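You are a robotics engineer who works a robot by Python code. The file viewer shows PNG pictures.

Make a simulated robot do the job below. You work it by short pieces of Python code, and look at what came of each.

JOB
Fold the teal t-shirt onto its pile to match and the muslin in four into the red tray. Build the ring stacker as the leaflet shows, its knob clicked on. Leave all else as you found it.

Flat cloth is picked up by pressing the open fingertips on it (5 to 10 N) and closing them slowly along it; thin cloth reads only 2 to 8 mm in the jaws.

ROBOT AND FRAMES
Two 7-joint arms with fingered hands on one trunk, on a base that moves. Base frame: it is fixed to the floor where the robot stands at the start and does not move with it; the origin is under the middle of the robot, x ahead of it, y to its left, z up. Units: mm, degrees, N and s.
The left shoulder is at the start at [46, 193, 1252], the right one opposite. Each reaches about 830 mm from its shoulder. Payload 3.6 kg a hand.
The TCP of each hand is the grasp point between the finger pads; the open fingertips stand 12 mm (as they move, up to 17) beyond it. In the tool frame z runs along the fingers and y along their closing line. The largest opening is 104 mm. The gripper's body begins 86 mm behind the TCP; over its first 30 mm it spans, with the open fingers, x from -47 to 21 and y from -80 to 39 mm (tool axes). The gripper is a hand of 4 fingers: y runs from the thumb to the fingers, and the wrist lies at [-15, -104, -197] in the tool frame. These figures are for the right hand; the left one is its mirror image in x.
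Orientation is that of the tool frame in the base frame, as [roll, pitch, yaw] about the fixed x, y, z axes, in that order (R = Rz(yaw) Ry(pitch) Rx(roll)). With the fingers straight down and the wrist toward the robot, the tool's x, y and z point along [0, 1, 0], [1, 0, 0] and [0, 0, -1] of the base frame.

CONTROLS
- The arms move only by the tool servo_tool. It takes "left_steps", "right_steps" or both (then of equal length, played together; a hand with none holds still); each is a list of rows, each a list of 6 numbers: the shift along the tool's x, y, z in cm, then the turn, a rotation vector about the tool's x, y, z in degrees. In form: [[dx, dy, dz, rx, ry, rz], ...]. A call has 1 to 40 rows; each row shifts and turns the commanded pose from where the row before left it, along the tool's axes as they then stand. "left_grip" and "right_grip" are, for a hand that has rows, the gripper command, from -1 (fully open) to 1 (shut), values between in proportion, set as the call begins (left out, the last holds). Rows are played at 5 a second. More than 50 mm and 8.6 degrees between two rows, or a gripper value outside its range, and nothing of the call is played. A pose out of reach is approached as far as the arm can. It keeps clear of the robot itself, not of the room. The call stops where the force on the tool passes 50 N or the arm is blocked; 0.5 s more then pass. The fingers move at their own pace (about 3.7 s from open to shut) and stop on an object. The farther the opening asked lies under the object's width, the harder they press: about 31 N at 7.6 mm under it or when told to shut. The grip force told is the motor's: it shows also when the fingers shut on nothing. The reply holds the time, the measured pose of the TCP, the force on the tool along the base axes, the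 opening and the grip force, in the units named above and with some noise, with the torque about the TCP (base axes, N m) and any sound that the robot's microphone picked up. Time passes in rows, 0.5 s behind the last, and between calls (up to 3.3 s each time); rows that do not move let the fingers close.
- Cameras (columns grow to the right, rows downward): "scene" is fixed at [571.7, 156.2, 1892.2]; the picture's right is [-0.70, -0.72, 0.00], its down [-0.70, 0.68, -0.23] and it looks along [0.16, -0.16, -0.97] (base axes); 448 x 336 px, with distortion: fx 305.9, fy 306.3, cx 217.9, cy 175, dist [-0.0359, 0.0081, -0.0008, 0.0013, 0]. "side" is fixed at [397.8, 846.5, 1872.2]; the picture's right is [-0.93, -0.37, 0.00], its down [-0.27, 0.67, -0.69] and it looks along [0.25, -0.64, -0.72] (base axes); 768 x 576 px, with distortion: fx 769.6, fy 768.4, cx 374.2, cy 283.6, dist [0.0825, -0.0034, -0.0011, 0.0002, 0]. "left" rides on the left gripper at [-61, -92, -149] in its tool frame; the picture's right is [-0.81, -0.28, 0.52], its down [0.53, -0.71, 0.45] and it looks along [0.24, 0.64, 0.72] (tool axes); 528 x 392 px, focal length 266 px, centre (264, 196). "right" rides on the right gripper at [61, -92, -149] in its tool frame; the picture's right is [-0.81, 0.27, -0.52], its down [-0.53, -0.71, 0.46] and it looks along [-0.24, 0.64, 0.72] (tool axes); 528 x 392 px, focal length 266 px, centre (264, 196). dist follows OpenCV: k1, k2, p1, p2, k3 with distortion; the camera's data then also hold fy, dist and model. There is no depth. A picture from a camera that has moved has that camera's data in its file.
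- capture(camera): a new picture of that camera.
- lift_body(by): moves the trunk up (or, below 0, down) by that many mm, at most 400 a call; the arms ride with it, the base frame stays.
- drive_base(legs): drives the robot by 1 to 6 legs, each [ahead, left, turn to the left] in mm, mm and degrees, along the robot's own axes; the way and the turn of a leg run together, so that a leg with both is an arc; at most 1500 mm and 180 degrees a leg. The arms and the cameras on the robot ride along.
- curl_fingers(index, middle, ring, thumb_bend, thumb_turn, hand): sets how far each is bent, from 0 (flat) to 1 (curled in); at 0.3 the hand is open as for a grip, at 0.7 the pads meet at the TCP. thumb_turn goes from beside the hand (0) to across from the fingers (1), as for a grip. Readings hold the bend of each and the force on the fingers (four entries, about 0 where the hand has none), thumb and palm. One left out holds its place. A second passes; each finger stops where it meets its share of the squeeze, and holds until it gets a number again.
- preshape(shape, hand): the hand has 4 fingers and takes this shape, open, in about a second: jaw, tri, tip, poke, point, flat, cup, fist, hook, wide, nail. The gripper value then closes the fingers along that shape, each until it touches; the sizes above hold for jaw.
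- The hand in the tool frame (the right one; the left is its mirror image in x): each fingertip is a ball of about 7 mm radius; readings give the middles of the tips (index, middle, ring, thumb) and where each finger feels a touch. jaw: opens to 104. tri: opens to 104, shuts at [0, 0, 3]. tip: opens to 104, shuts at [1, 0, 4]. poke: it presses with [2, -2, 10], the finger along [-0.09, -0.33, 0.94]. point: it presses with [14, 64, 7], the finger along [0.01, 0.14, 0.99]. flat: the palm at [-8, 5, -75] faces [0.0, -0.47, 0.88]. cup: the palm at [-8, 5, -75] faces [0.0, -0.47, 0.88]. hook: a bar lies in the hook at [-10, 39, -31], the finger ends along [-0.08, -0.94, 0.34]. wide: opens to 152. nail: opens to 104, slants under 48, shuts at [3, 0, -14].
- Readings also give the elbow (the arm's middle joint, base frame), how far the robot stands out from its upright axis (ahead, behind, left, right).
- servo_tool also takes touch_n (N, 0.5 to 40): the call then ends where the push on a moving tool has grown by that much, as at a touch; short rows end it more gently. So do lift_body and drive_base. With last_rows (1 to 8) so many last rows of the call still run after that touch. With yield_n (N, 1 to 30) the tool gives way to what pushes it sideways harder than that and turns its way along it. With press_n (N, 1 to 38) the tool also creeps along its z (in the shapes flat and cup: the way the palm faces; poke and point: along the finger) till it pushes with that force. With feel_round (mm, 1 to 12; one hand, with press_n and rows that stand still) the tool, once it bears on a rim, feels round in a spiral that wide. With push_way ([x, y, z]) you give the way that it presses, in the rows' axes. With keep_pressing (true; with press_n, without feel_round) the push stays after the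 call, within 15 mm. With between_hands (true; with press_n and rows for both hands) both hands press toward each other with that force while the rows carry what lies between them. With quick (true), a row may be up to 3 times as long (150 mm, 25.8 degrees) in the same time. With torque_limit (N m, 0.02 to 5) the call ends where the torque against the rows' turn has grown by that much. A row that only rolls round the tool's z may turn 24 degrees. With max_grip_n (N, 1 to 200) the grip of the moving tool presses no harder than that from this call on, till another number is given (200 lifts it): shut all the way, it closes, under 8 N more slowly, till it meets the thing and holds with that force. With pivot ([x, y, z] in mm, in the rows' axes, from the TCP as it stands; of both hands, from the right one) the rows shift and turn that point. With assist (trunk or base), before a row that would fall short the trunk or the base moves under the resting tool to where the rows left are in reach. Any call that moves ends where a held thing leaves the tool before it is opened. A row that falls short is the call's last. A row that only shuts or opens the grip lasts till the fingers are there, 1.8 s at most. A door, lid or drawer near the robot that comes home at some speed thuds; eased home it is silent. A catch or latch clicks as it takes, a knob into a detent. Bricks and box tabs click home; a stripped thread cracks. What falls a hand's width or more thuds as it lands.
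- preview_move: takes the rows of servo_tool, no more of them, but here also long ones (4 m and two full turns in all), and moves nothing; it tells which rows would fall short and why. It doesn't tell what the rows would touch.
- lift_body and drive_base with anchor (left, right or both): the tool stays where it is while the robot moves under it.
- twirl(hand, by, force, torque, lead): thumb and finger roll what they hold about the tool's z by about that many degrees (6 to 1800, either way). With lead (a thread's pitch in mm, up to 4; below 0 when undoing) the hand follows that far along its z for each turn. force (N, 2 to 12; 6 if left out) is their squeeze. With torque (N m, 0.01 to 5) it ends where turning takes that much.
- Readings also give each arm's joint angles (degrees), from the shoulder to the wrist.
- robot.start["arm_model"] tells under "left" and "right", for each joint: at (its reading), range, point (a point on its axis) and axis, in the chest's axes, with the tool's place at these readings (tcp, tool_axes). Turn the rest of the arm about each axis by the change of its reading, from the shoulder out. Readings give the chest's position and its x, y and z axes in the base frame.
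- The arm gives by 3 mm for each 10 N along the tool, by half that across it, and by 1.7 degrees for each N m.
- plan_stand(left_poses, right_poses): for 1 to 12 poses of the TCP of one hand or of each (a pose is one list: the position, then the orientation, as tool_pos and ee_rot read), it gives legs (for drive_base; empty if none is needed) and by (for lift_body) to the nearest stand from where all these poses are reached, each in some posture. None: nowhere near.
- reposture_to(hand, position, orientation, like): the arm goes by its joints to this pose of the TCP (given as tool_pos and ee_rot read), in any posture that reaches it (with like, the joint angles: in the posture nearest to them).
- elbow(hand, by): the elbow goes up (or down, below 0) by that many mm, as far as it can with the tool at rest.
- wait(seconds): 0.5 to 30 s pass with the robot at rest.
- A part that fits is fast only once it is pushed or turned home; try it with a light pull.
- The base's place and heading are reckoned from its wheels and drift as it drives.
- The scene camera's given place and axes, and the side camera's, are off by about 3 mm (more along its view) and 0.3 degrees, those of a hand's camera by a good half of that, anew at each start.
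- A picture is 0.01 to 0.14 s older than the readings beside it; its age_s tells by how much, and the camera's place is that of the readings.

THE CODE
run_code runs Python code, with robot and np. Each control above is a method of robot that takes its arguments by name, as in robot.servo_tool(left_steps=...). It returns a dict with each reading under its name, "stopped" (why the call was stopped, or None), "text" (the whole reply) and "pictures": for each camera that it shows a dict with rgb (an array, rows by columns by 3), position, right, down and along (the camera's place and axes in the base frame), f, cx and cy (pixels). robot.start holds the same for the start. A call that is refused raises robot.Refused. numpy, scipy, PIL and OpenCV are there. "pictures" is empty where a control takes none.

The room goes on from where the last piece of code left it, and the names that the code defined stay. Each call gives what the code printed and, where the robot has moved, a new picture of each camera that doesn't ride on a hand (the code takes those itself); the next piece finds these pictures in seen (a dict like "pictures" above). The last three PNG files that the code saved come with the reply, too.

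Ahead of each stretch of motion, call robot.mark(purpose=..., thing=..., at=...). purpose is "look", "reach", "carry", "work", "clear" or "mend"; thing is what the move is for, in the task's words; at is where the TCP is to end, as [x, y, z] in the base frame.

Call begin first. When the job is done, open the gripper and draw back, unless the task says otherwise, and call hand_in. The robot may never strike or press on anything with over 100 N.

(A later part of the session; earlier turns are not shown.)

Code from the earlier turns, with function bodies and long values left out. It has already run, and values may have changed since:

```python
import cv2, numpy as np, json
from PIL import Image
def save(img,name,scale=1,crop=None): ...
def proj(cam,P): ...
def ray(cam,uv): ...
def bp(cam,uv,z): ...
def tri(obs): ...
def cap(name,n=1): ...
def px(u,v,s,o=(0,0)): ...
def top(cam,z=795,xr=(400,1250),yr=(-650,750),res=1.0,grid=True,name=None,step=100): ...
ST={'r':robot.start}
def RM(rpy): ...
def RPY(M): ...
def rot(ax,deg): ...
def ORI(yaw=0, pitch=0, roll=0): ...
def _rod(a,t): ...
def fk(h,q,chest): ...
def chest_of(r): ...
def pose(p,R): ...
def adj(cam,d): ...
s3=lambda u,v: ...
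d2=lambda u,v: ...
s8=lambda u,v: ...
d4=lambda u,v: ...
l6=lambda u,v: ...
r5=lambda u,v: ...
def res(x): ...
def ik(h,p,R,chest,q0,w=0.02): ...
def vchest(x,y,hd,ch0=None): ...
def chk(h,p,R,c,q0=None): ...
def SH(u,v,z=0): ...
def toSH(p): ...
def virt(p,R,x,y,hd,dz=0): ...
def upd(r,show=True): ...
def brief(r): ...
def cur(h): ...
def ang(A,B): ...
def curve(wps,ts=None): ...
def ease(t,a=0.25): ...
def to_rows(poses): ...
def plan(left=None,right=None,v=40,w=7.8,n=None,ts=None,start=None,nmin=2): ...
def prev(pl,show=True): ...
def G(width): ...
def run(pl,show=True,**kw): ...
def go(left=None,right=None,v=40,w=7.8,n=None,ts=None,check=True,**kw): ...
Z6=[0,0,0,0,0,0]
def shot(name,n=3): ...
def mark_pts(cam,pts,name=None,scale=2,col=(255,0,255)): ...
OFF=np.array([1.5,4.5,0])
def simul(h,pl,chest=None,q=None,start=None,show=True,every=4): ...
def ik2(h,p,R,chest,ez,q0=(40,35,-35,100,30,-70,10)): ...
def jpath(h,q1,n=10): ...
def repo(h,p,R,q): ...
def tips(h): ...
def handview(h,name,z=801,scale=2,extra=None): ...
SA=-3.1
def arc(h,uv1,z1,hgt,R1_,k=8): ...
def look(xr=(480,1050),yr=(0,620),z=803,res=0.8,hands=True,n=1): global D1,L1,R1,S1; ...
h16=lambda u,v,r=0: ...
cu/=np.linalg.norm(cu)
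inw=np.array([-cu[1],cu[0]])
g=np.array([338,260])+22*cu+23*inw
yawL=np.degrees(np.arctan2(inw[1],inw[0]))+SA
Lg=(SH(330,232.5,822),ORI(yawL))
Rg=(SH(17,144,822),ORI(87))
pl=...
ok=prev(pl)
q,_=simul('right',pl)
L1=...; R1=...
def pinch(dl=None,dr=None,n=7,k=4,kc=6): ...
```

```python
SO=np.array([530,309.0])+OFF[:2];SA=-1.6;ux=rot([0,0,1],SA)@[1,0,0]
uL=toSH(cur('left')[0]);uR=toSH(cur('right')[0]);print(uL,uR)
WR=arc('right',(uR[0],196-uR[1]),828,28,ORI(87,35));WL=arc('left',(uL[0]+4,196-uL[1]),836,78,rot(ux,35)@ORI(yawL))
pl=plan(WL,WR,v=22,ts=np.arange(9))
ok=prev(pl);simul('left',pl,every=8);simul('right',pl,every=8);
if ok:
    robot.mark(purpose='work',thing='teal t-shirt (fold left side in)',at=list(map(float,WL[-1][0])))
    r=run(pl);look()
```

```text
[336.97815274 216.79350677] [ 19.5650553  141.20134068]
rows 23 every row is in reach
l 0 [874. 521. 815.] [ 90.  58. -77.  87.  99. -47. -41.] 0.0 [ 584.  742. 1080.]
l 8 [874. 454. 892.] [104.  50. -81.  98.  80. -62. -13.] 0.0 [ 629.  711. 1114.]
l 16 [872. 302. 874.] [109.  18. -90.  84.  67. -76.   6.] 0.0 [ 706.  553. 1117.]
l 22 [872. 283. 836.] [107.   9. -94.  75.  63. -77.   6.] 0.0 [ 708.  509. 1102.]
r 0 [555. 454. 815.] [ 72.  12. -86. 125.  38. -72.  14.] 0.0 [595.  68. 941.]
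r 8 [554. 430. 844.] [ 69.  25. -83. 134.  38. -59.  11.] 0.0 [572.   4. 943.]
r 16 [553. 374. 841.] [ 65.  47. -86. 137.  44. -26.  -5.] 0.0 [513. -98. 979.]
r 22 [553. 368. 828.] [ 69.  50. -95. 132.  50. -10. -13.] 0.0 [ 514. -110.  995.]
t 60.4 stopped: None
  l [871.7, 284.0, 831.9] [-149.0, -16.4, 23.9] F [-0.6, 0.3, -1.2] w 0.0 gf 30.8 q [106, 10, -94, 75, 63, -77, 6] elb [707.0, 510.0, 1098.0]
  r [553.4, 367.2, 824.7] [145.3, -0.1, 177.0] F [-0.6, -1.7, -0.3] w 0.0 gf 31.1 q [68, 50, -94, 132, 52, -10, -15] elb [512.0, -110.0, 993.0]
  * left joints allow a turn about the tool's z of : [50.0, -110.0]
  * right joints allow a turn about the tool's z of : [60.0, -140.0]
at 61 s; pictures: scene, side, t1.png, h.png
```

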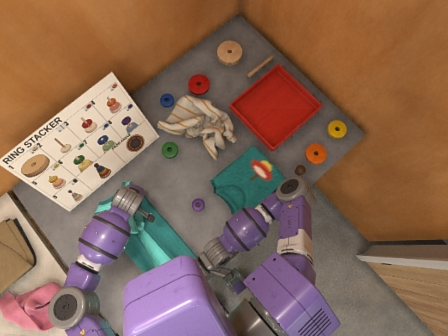

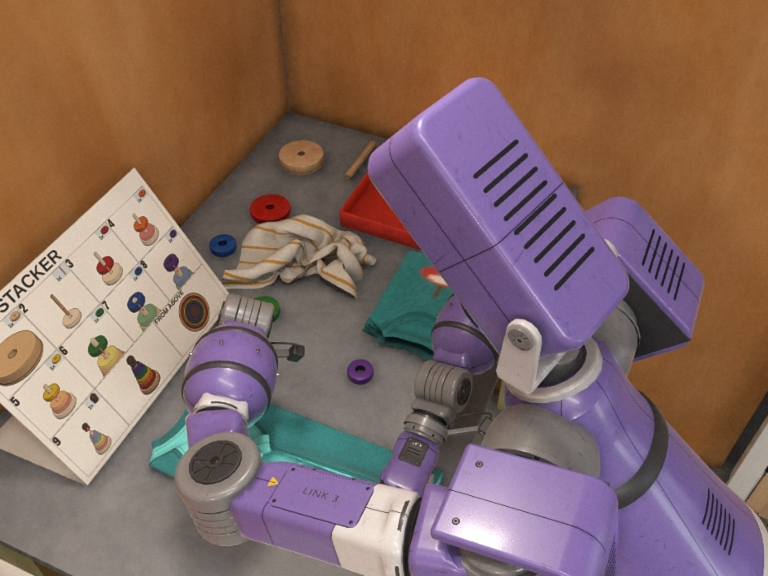

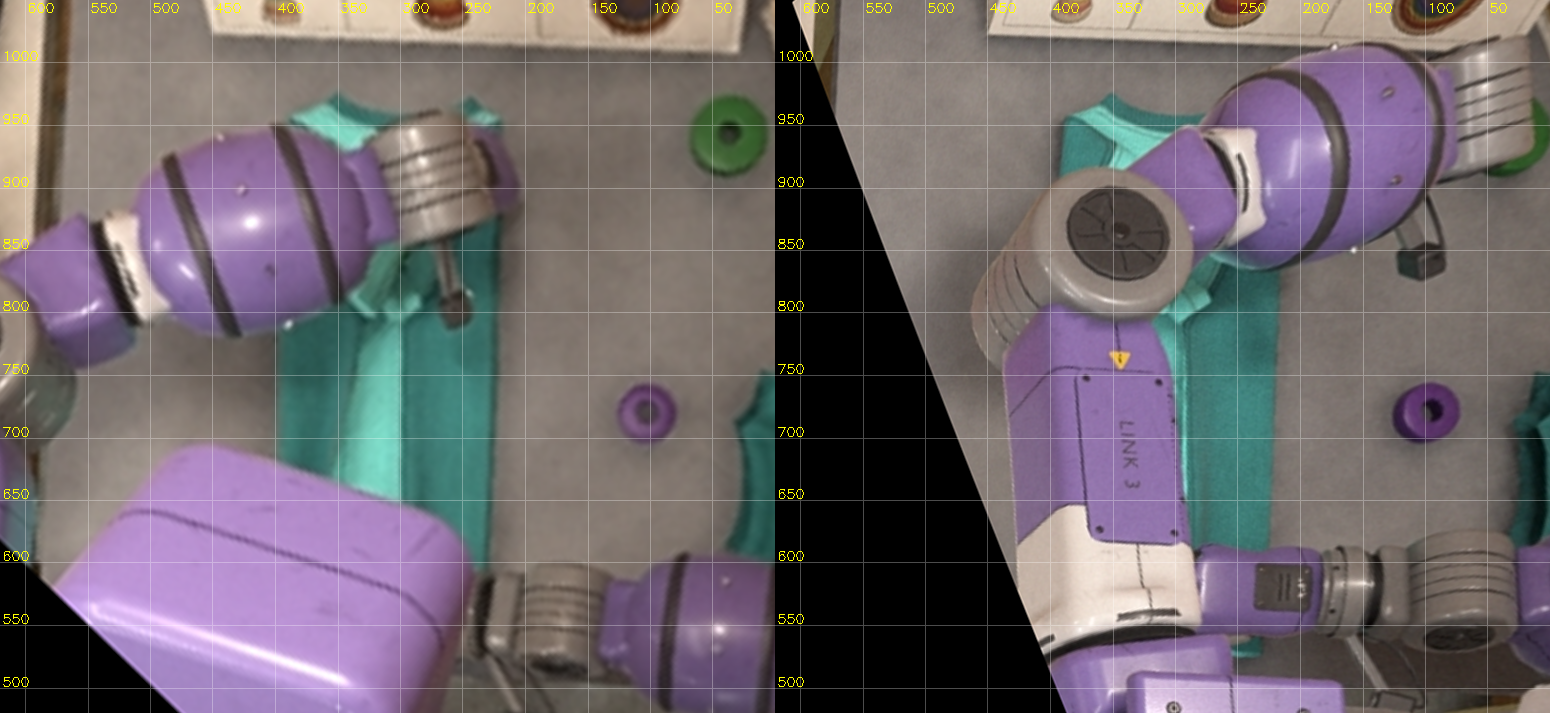

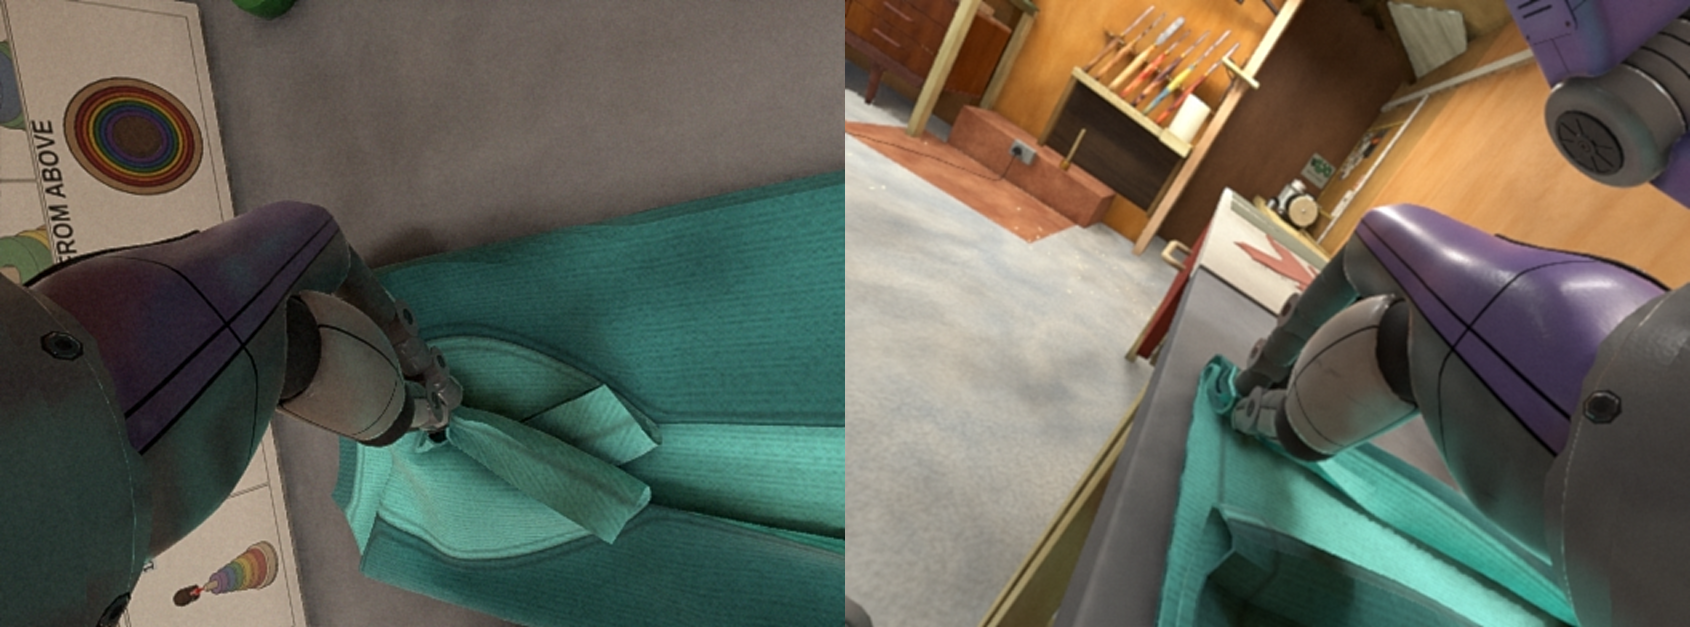

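```python
robot.mark(purpose='clear',thing='teal t-shirt',at=[870,250,860])
pL,RL=cur('left');pR,RR=cur('right');uL=toSH(pL);uR=toSH(pR)
pl=plan(right=[(SH(uR[0],uR[1]-3,827),ORI(87,26)),(SH(uR[0]+1,uR[1]-22,823),ORI(87,20)),(SH(uR[0]+6,uR[1]-46,822),ORI(87,18)),(SH(uR[0]+40,uR[1]-100,860),ORI(80,18))],
     left=[(pL+[0,-2,1],RL),(pL+[-2,-15,0],RL),(pL+[-5,-35,2],rot(ux,28)@ORI(yawL)),(pL+[0,-20,55],rot(ux,12)@ORI(yawL))],ts=[0,4,7,10,15],n=17)
Lg=(np.array([936,371,826])+OFF,ORI(-27));Rg=(np.array([938,240,826])+OFF,ORI(23))
if prev(pl):
    r=run(pl,left_grip=G(20),right_grip=G(20))
    pl=plan(left=[([890,350,890],ORI(-40)),([930,378,865],Lg[1]),Lg],right=[([720,215,885],ORI(55,8)),([915,235,865],Rg[1]),Rg],ts=[0,5,10,13])
    ok=prev(pl);simul('left',pl,every=8);simul('right',pl,every=8)
    if ok:
        robot.mark(purpose='reach',thing='teal t-shirt (shoulders)',at=list(map(float,Rg[0])))
        r=run(pl);look(hands=False);L1=handview('left','l.png',803);R1=handview('right','r.png',803)
```

```text
rows 17 every row is in reach
t 64.5 stopped: None
  l [871.3, 263.6, 887.9] [-169.3, -6.1, 27.7] F [0.0, 0.2, -0.3] w 20.0 gf 0.1 q [106, 22, -83, 88, 69, -66, 6] elb [700.0, 575.0, 1099.0]
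  r [589.6, 266.4, 860.8] [162.0, 0.3, 170.4] F [-0.4, -0.6, -0.5] w 20.7 gf 0.0 q [75, 67, -83, 144, 62, -30, -11] elb [479.0, -163.0, 1063.0]
  * left joints allow a turn about the tool's z of : [70.0, -140.0]
  * right joints allow a turn about the tool's z of : [0.0, -210.0]
rows 21 every row is in reach
l 0 [871. 265. 888.] [105.  22. -83.  88.  69. -66.   6.] 0.0 [ 699.  577. 1099.]
l 8 [891. 352. 890.] [ 99.  40. -78. 100.  60. -58.  26.] 0.0 [ 656.  668. 1084.]
l 16 [936. 378. 845.] [ 96.  37. -78.  89.  52. -55.  34.] 0.0 [ 658.  654. 1065.]
l 20 [938. 376. 826.] [ 94.  36. -79.  87.  51. -53.  33.] 0.0 [ 657.  649. 1056.]
r 0 [591. 265. 862.] [ 75.  67. -83. 144.  62. -30. -11.] 0.0 [ 479. -163. 1064.]
r 8 [729. 215. 885.] [ 84.  61. -73. 132.  58. -47.  17.] 0.0 [ 519. -149. 1072.]
r 16 [934. 241. 846.] [ 93.  28. -73.  85.  49. -59.  32.] 0.0 [ 639.  -18. 1046.]
r 20 [939. 244. 826.] [ 91.  27. -74.  82.  48. -57.  31.] 0.0 [ 640.   -9. 1038.]
t 69.1 stopped: None
  l [937.5, 375.5, 825.1] [-179.8, 0.0, 62.9] F [0.3, 0.0, 0.2] w 20.0 gf 0.1 q [94, 36, -80, 87, 52, -53, 33] elb [658.0, 648.0, 1058.0]
  r [939.8, 241.8, 824.8] [-180.0, 0.0, 112.6] F [-0.3, -0.2, 0.0] w 20.7 gf 0.2 q [90, 27, -73, 81, 47, -57, 31] elb [638.0, -10.1, 1035.0]
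  * left joints allow a turn about the tool's z of : [80.0, -120.0]
  * right joints allow a turn about the tool's z of : [110.0, -70.0]
at 69 s; pictures: scene, side, t1.png, l.png, r.png
```

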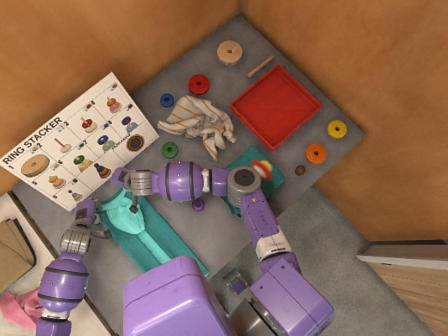

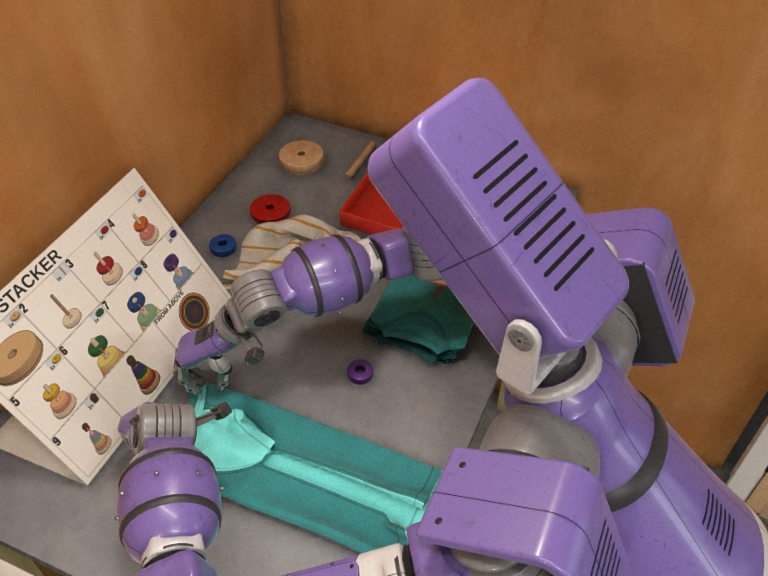

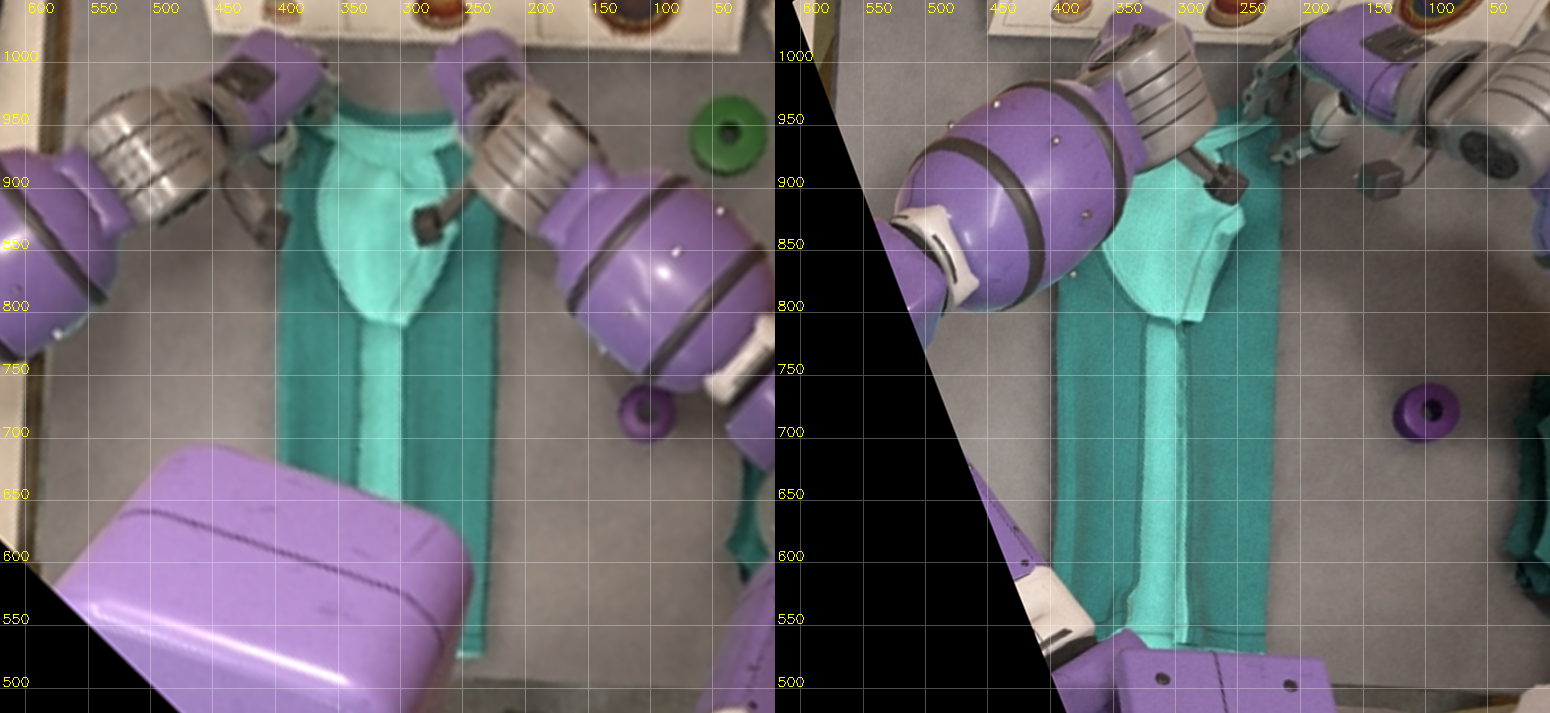

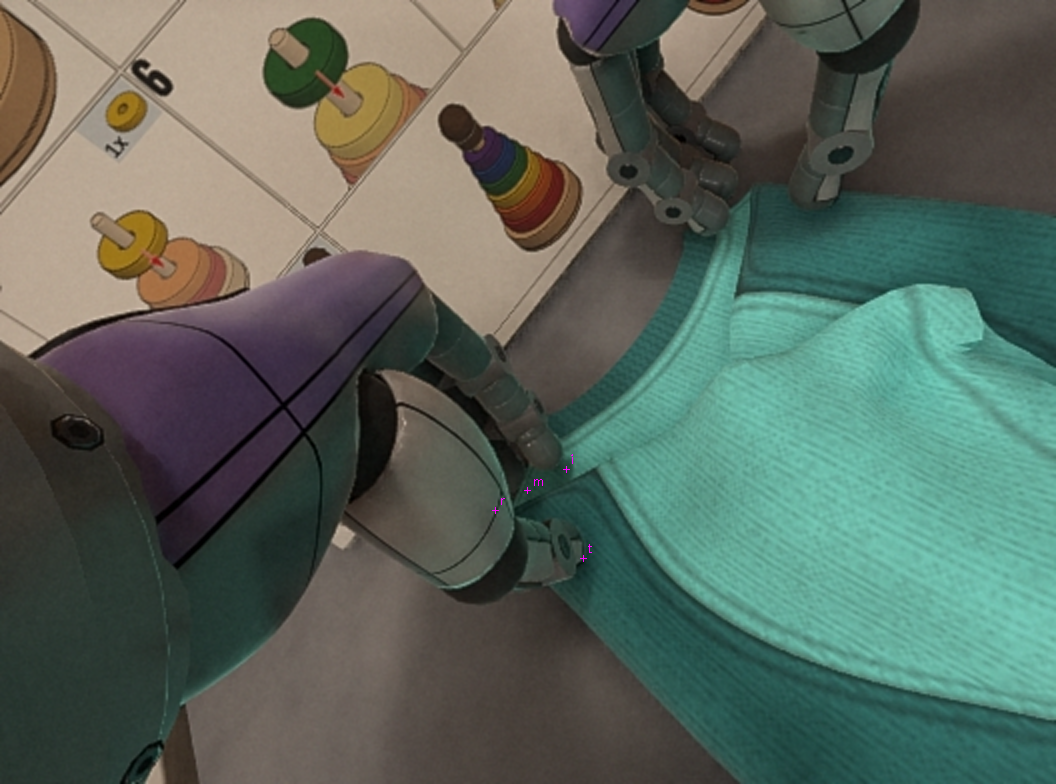

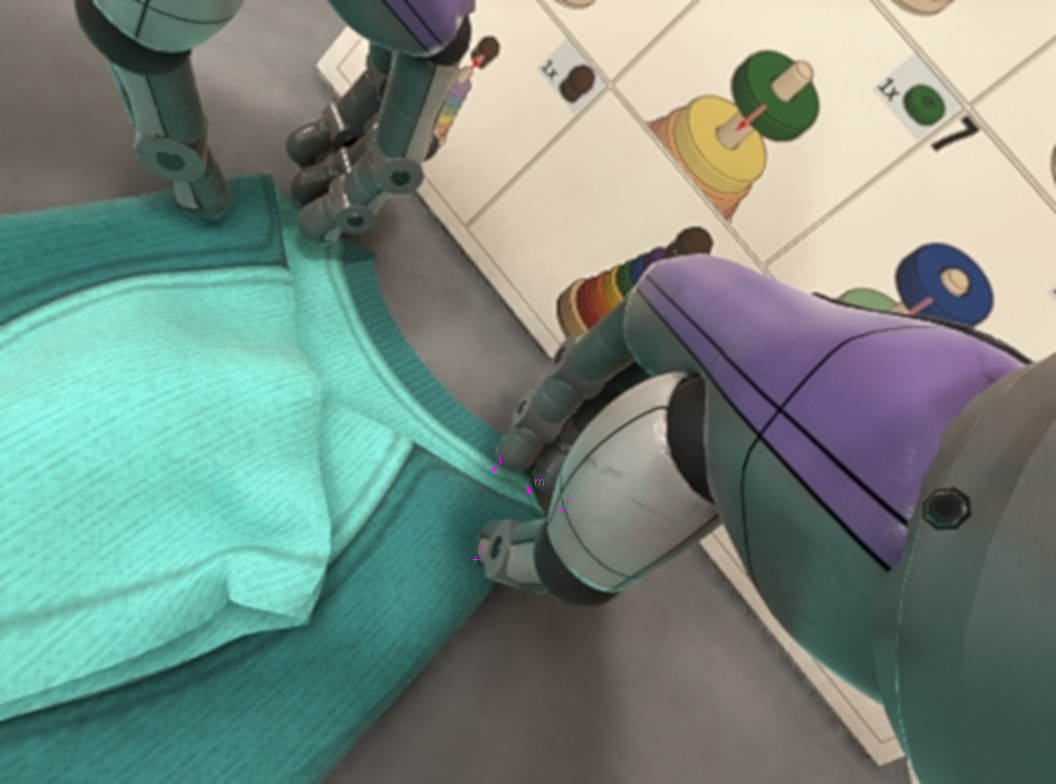

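```python
robot.mark(purpose='work',thing='teal t-shirt (pinch shoulders)',at=[939,244,814])
r=pinch([0,0,6],[3,1,6])
print(tips('left').round(),tips('right').round())
look()
```

```text
t 70.3 stopped: None
  l [937.2, 375.1, 814.8] [-179.8, -0.1, 62.9] F [-0.8, 0.5, 6.8] w 20.3 gf 0.2 q [93, 35, -80, 85, 51, -52, 33] elb [657.0, 645.0, 1053.0]
  r [939.1, 246.3, 815.0] [-180.0, -0.1, 112.7] F [-0.9, -0.2, 7.9] w 19.1 gf 0.2 q [90, 26, -73, 80, 46, -56, 31] elb [638.0, -4.0, 1030.0]
  * left_mean force : [-0.52, 0.53, 4.62]
  * right_mean force : [-0.43, -0.37, 4.9]
  * left joints allow a turn about the tool's z of : [80.0, -120.0]
  * right joints allow a turn about the tool's z of : [100.0, -70.0]
t 73.0 stopped: None
  l [937.3, 375.1, 814.2] [-179.9, -0.1, 62.9] F [-1.0, 1.4, 7.1] w 0.0 gf 31.3 q [93, 35, -80, 85, 50, -51, 33] elb [657.0, 645.0, 1052.0]
  r [939.5, 245.8, 813.2] [179.8, 0.1, 112.6] F [0.2, -0.7, 7.0] w 0.0 gf 31.2 q [89, 26, -73, 80, 46, -56, 31] elb [637.0, -4.0, 1029.0]
  * left_mean force : [-1.17, 0.89, 6.47]
  * right_mean force : [-0.24, -0.3, 5.83]
  * left joints allow a turn about the tool's z of : [80.0, -120.0]
  * right joints allow a turn about the tool's z of : [100.0, -70.0]
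[[936. 367. 810.]
 [943. 382. 810.]
 [949. 400. 813.]
 [932. 378. 811.]] [[934. 249. 811.]
 [944. 236. 810.]
 [950. 220. 811.]
 [941. 243. 814.]]
at 73 s; pictures: scene, side, t1.png, h.png
```

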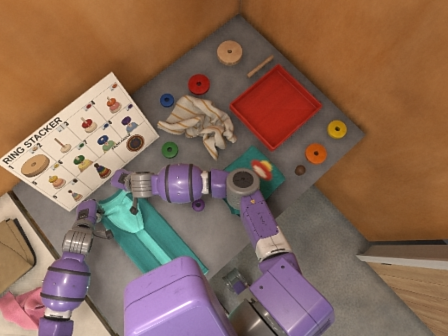

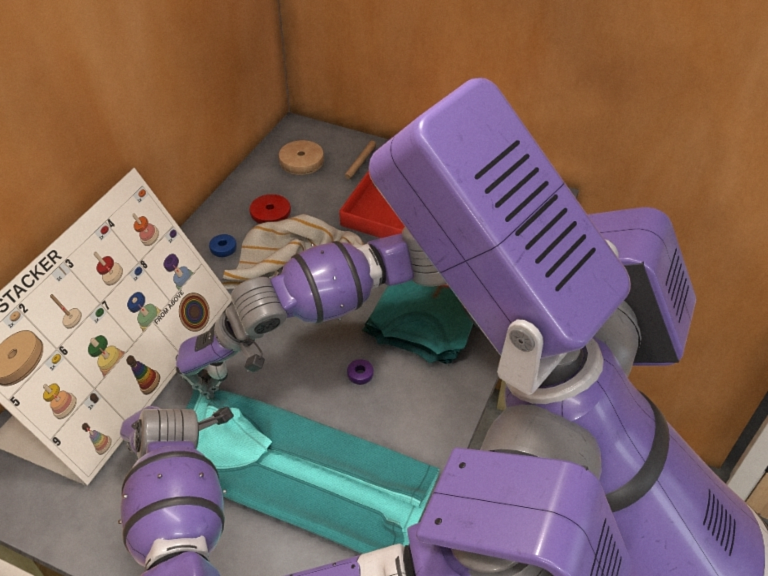

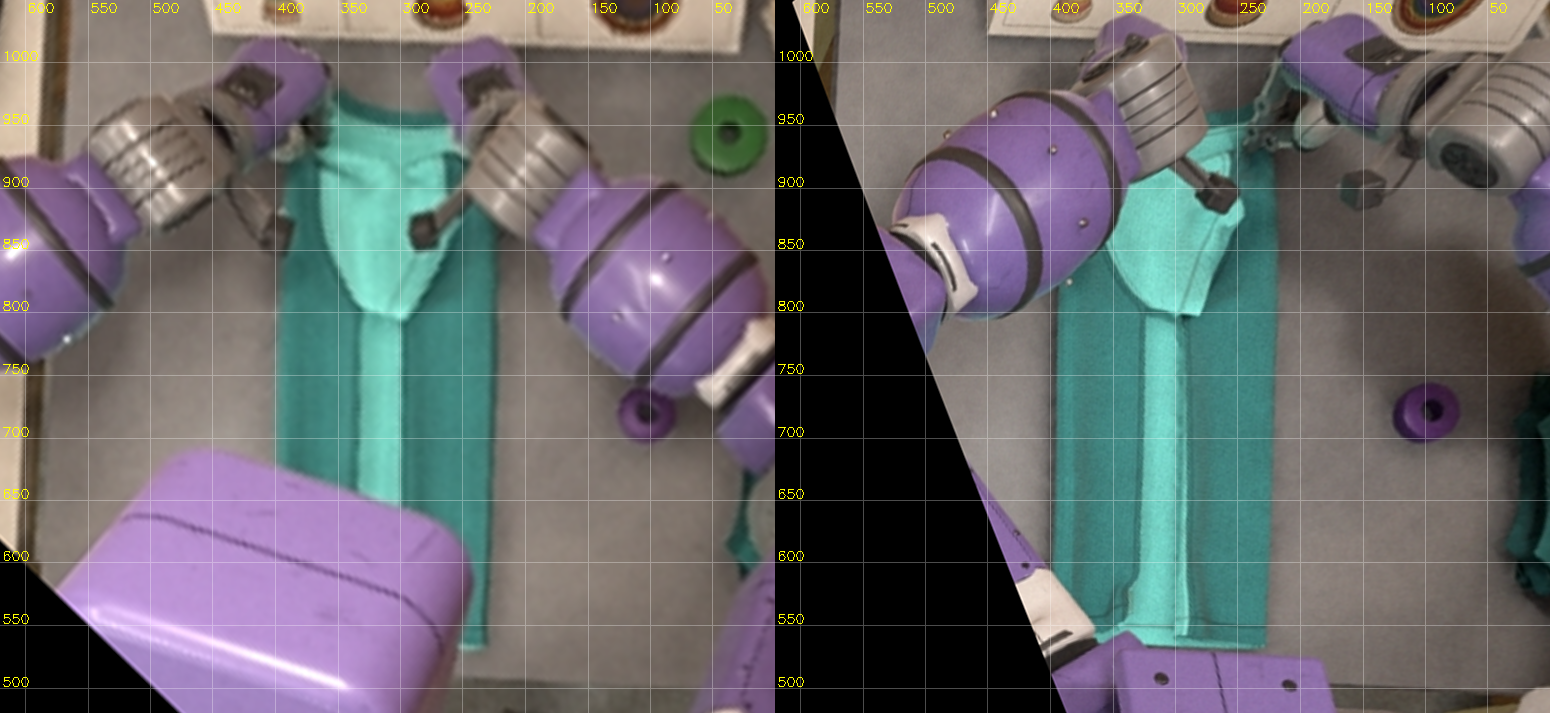

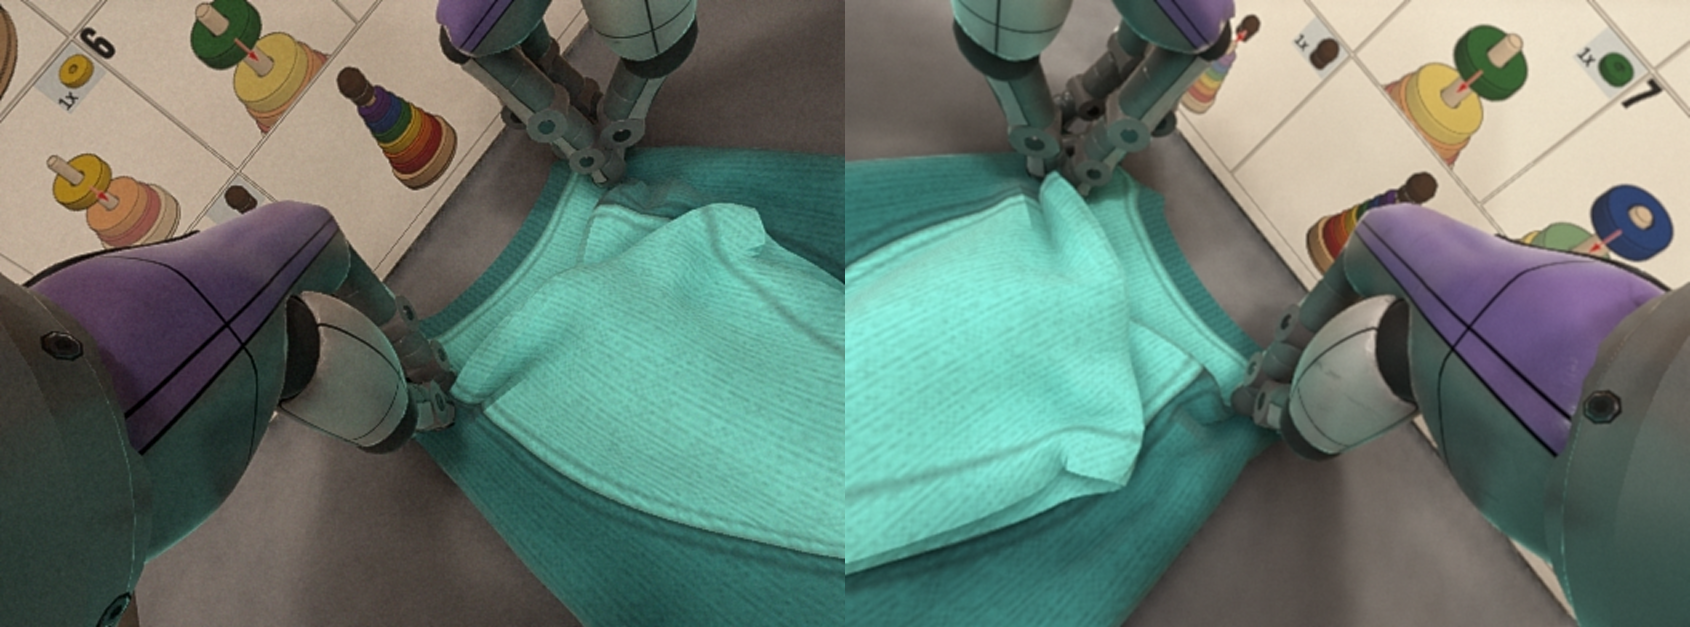

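```python
pL,RL=cur('left');pR,RR=cur('right');RL0,RR0=RL,RR
vy=rot([0,0,1],-1.4)@[0,1,0]
def sft(p,dx,z): return np.array([p[0]+dx,p[1]-dx*np.tan(np.radians(1.4)),z])
W=[(-8,845,4),(-45,900,13),(-103,943,22)]
pl=plan([(sft(pL,a,z),rot(vy,-t)@RL) for a,z,t in W],[(sft(pR,a,z),rot(vy,-t)@RR) for a,z,t in W],v=25)
print((rot(vy,-20)@RL)[:,2])
if prev(pl):
    robot.mark(purpose='work',thing='teal t-shirt (fold collar to hem)',at=[580,255,828])
    r=run(pl);look()
```

```text
[ 0.34120755 -0.00600869 -0.93996878]
rows 10 every row is in reach
t 75.5 stopped: None
  l [834.2, 377.7, 939.8] [160.1, -9.1, 64.8] F [0.0, -1.2, -0.4] w 0.0 gf 31.6 q [90, 51, -75, 133, 20, -70, 57] elb [607.0, 719.0, 1068.0]
  r [837.1, 247.7, 939.6] [159.8, 8.6, 111.0] F [0.4, 0.1, 0.0] w 0.0 gf 2.8 q [86, 41, -70, 128, 19, -75, 53] elb [593.0, -76.0, 1036.0]
  * left joints allow a turn about the tool's z of : [240.0, -50.0]
  * right joints allow a turn about the tool's z of : [50.0, -230.0]
at 76 s; pictures: scene, side, t1.png, h.png
```

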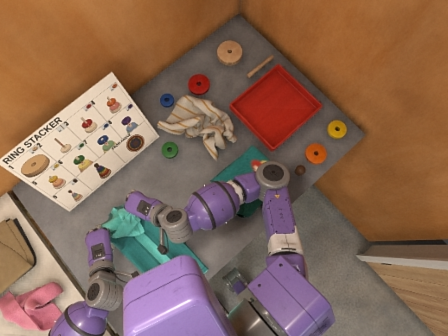

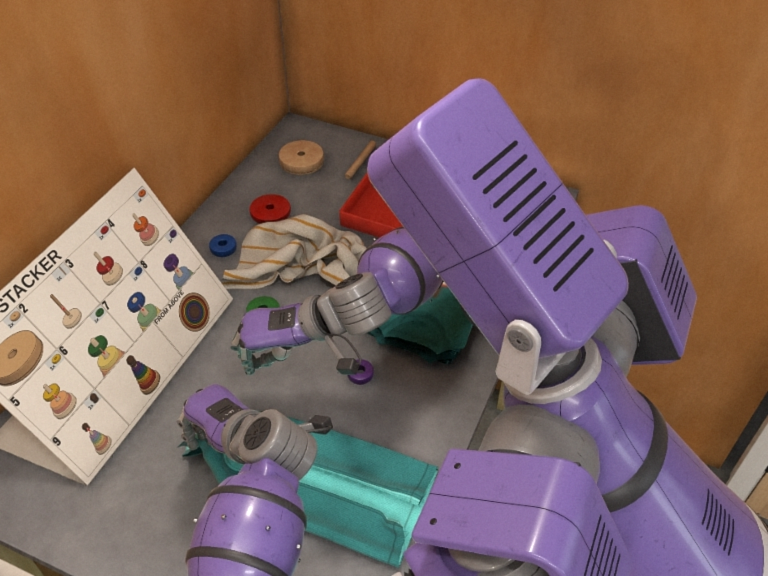

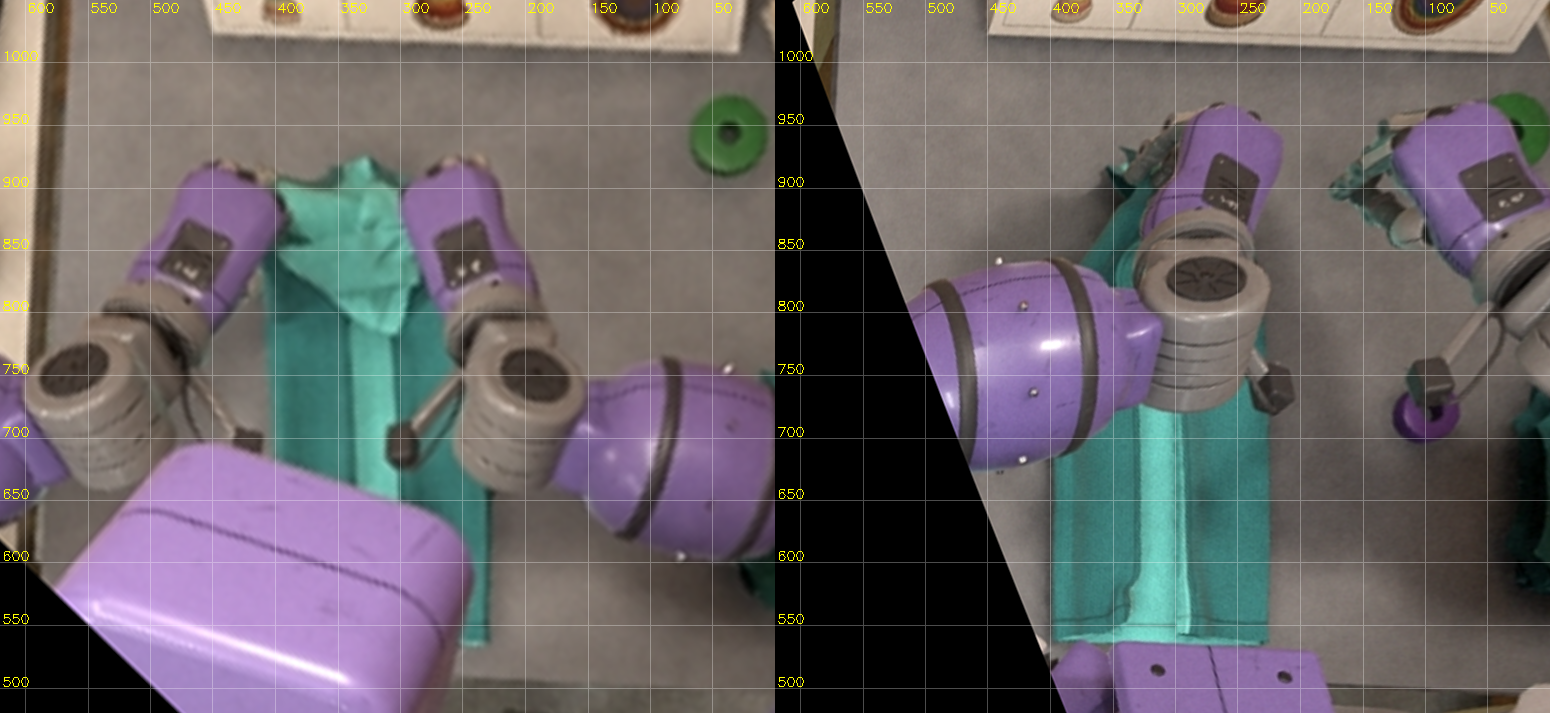

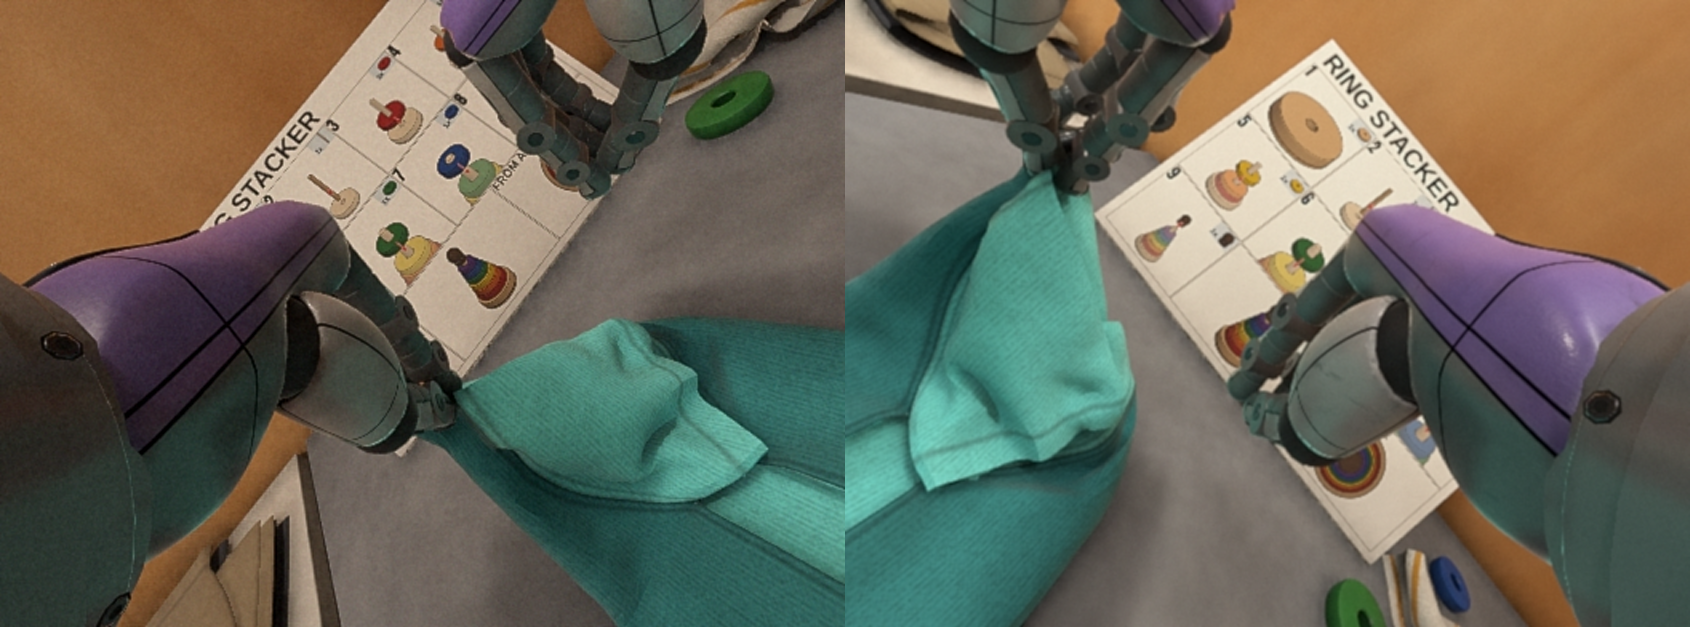

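```python
print(ST['r']['right_fingertips'],ST['r']['left_fingertips'],ST['r']['right_bend'],ST['r']['left_bend'])
S1=shot('scene',5);D1=shot('side',5);L1=shot('left',4);R1=shot('right',4)
a=cv2.resize(S1['rgb'][185:265,85:175],None,fx=8,fy=8,interpolation=cv2.INTER_CUBIC)
b=cv2.resize(D1['rgb'][370:530,160:340],None,fx=4,fy=4,interpolation=cv2.INTER_CUBIC)
Image.fromarray(np.hstack([a,b])).save('t1.png')
save(L1,'l.png',4,(240,160,528,392));save(R1,'r.png',4,(0,70,260,392))
```

```text
[[8.5, 1.9, 4.2], [-12.6, 4.4, 4.8], [-27.1, 3.7, 1.3], [-1.5, -4.9, -0.1]] [[-7.7, 2.3, 3.9], [8.9, 2.1, 3.0], [27.3, -0.8, 0.9], [0.4, -6.6, 3.3]] [0.7, 0.7, 0.71, 0.68, 1.0] [0.7, 0.71, 0.72, 0.71, 1.0]
at 76 s; pictures: t1.png, l.png, r.png
```

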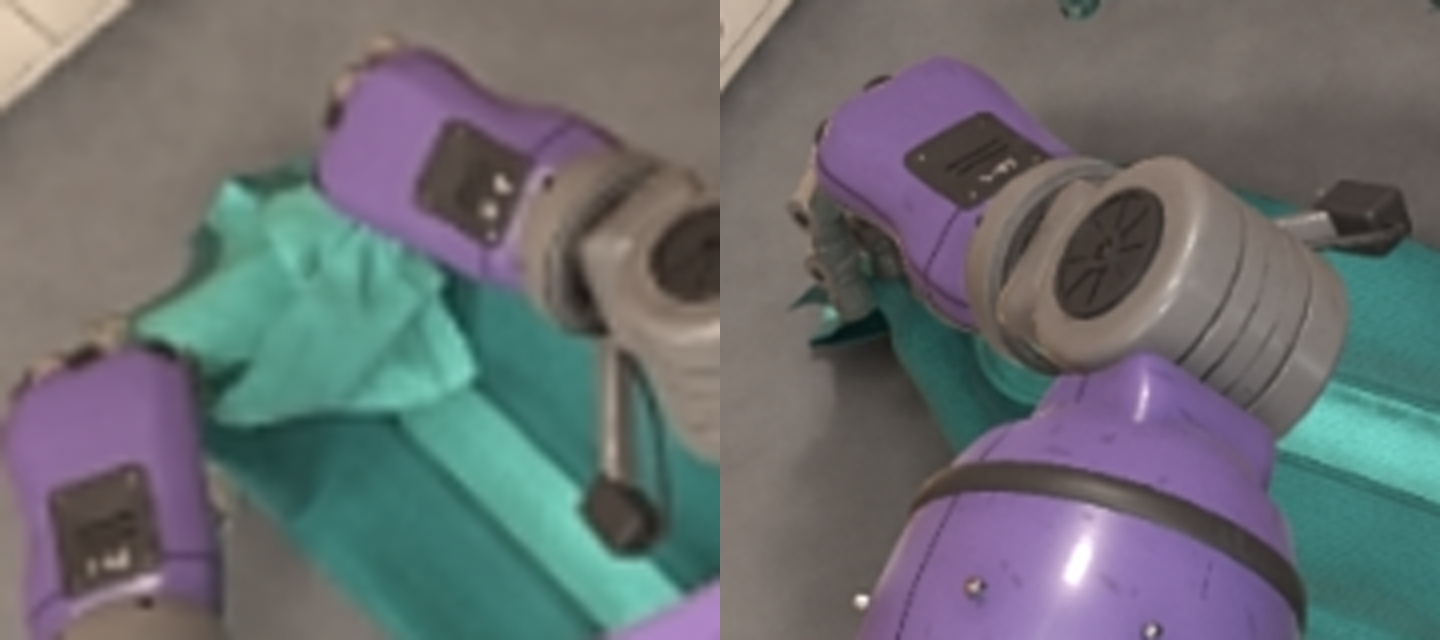

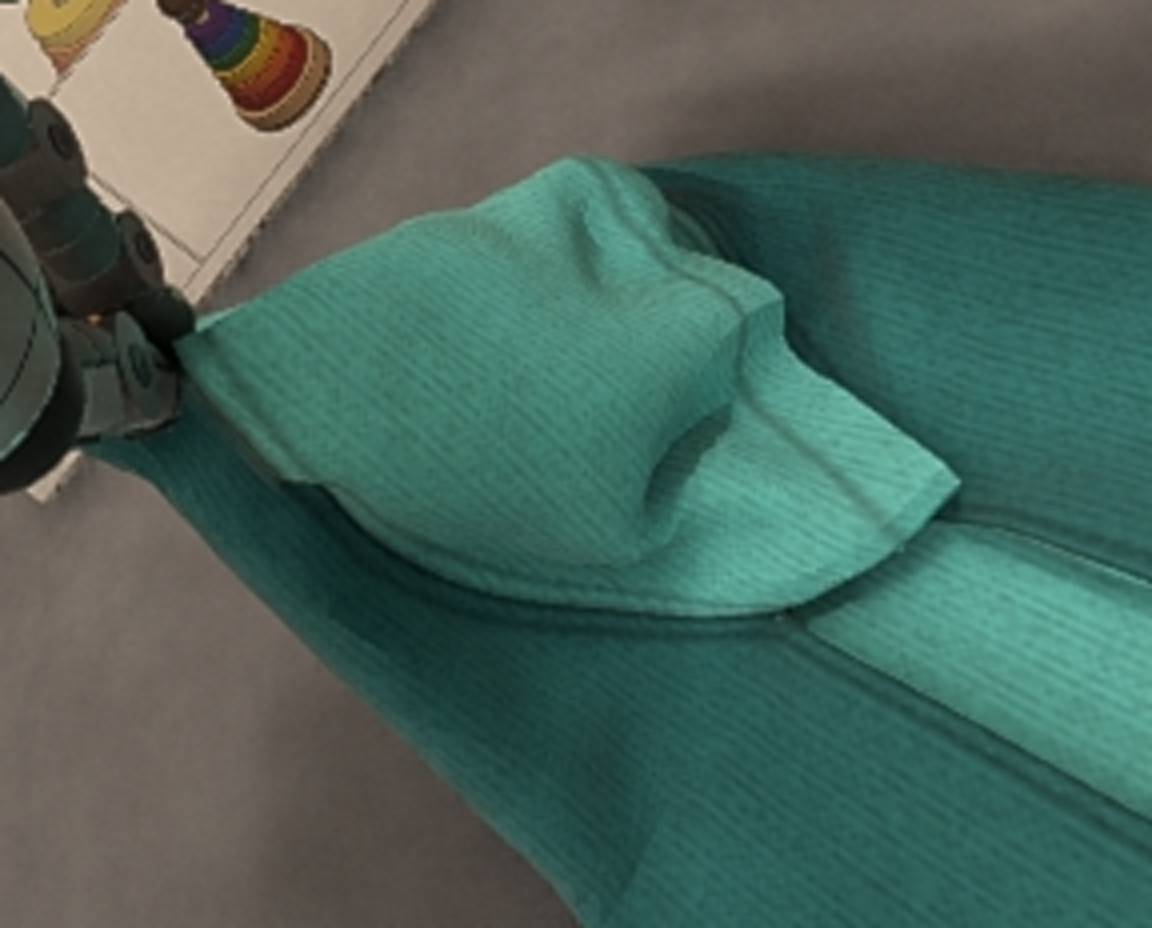

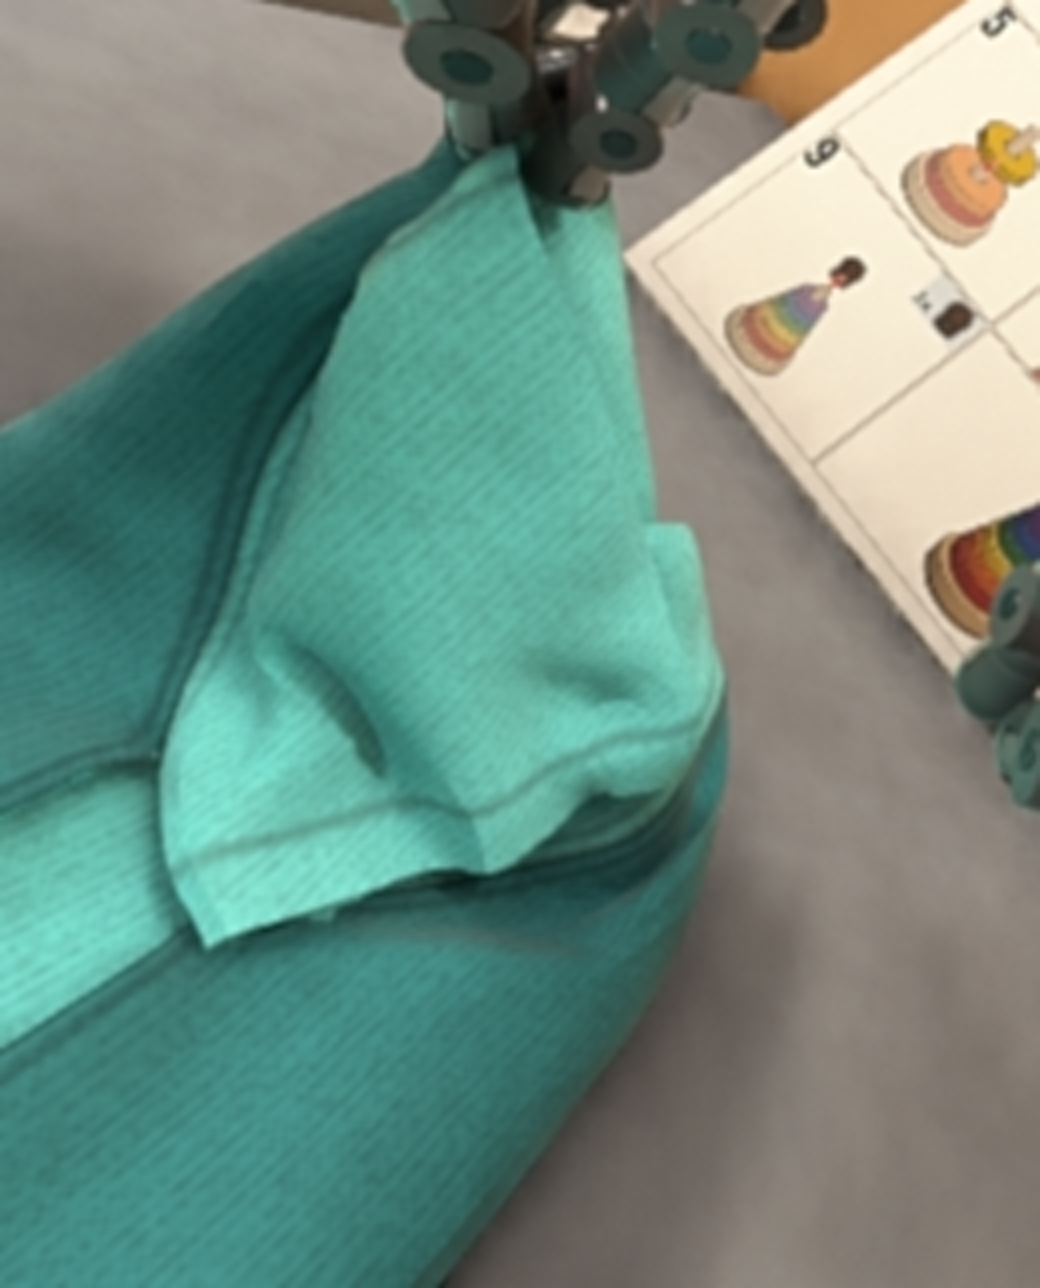

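```python
robot.mark(purpose='mend',thing='teal t-shirt (right shoulder slipped out)',at=[939,244,826])
pl=plan([([892,368,903],rot(vy,-13)@RL0),([927,368,850],rot(vy,-4)@RL0),([937,375,822],RL0)],
        [([890,230,925],rot(vy,-10)@RR0),([925,228,895],RR0),([935,232,875],RR0)],v=18,ts=[0,4,7.5,10])
if prev(pl):
    r=run(pl,right_grip=G(24));look()
```

```text
rows 15 every row is in reach
t 79.1 stopped: None
  l [937.7, 375.2, 821.7] [180.0, -0.2, 63.0] F [-0.3, -0.2, 0.1] w 0.0 gf 31.0 q [93, 35, -79, 86, 50, -52, 33] elb [657.0, 647.0, 1055.0]
  r [934.7, 232.1, 874.1] [179.8, 0.2, 112.8] F [-0.3, -0.4, -0.1] w 25.6 gf 0.1 q [93, 29, -69, 87, 49, -63, 30] elb [637.0, -24.0, 1051.0]
  * left joints allow a turn about the tool's z of : [80.0, -120.0]
  * right joints allow a turn about the tool's z of : [120.0, -80.0]
at 79 s; pictures: scene, side, t1.png, h.png
```

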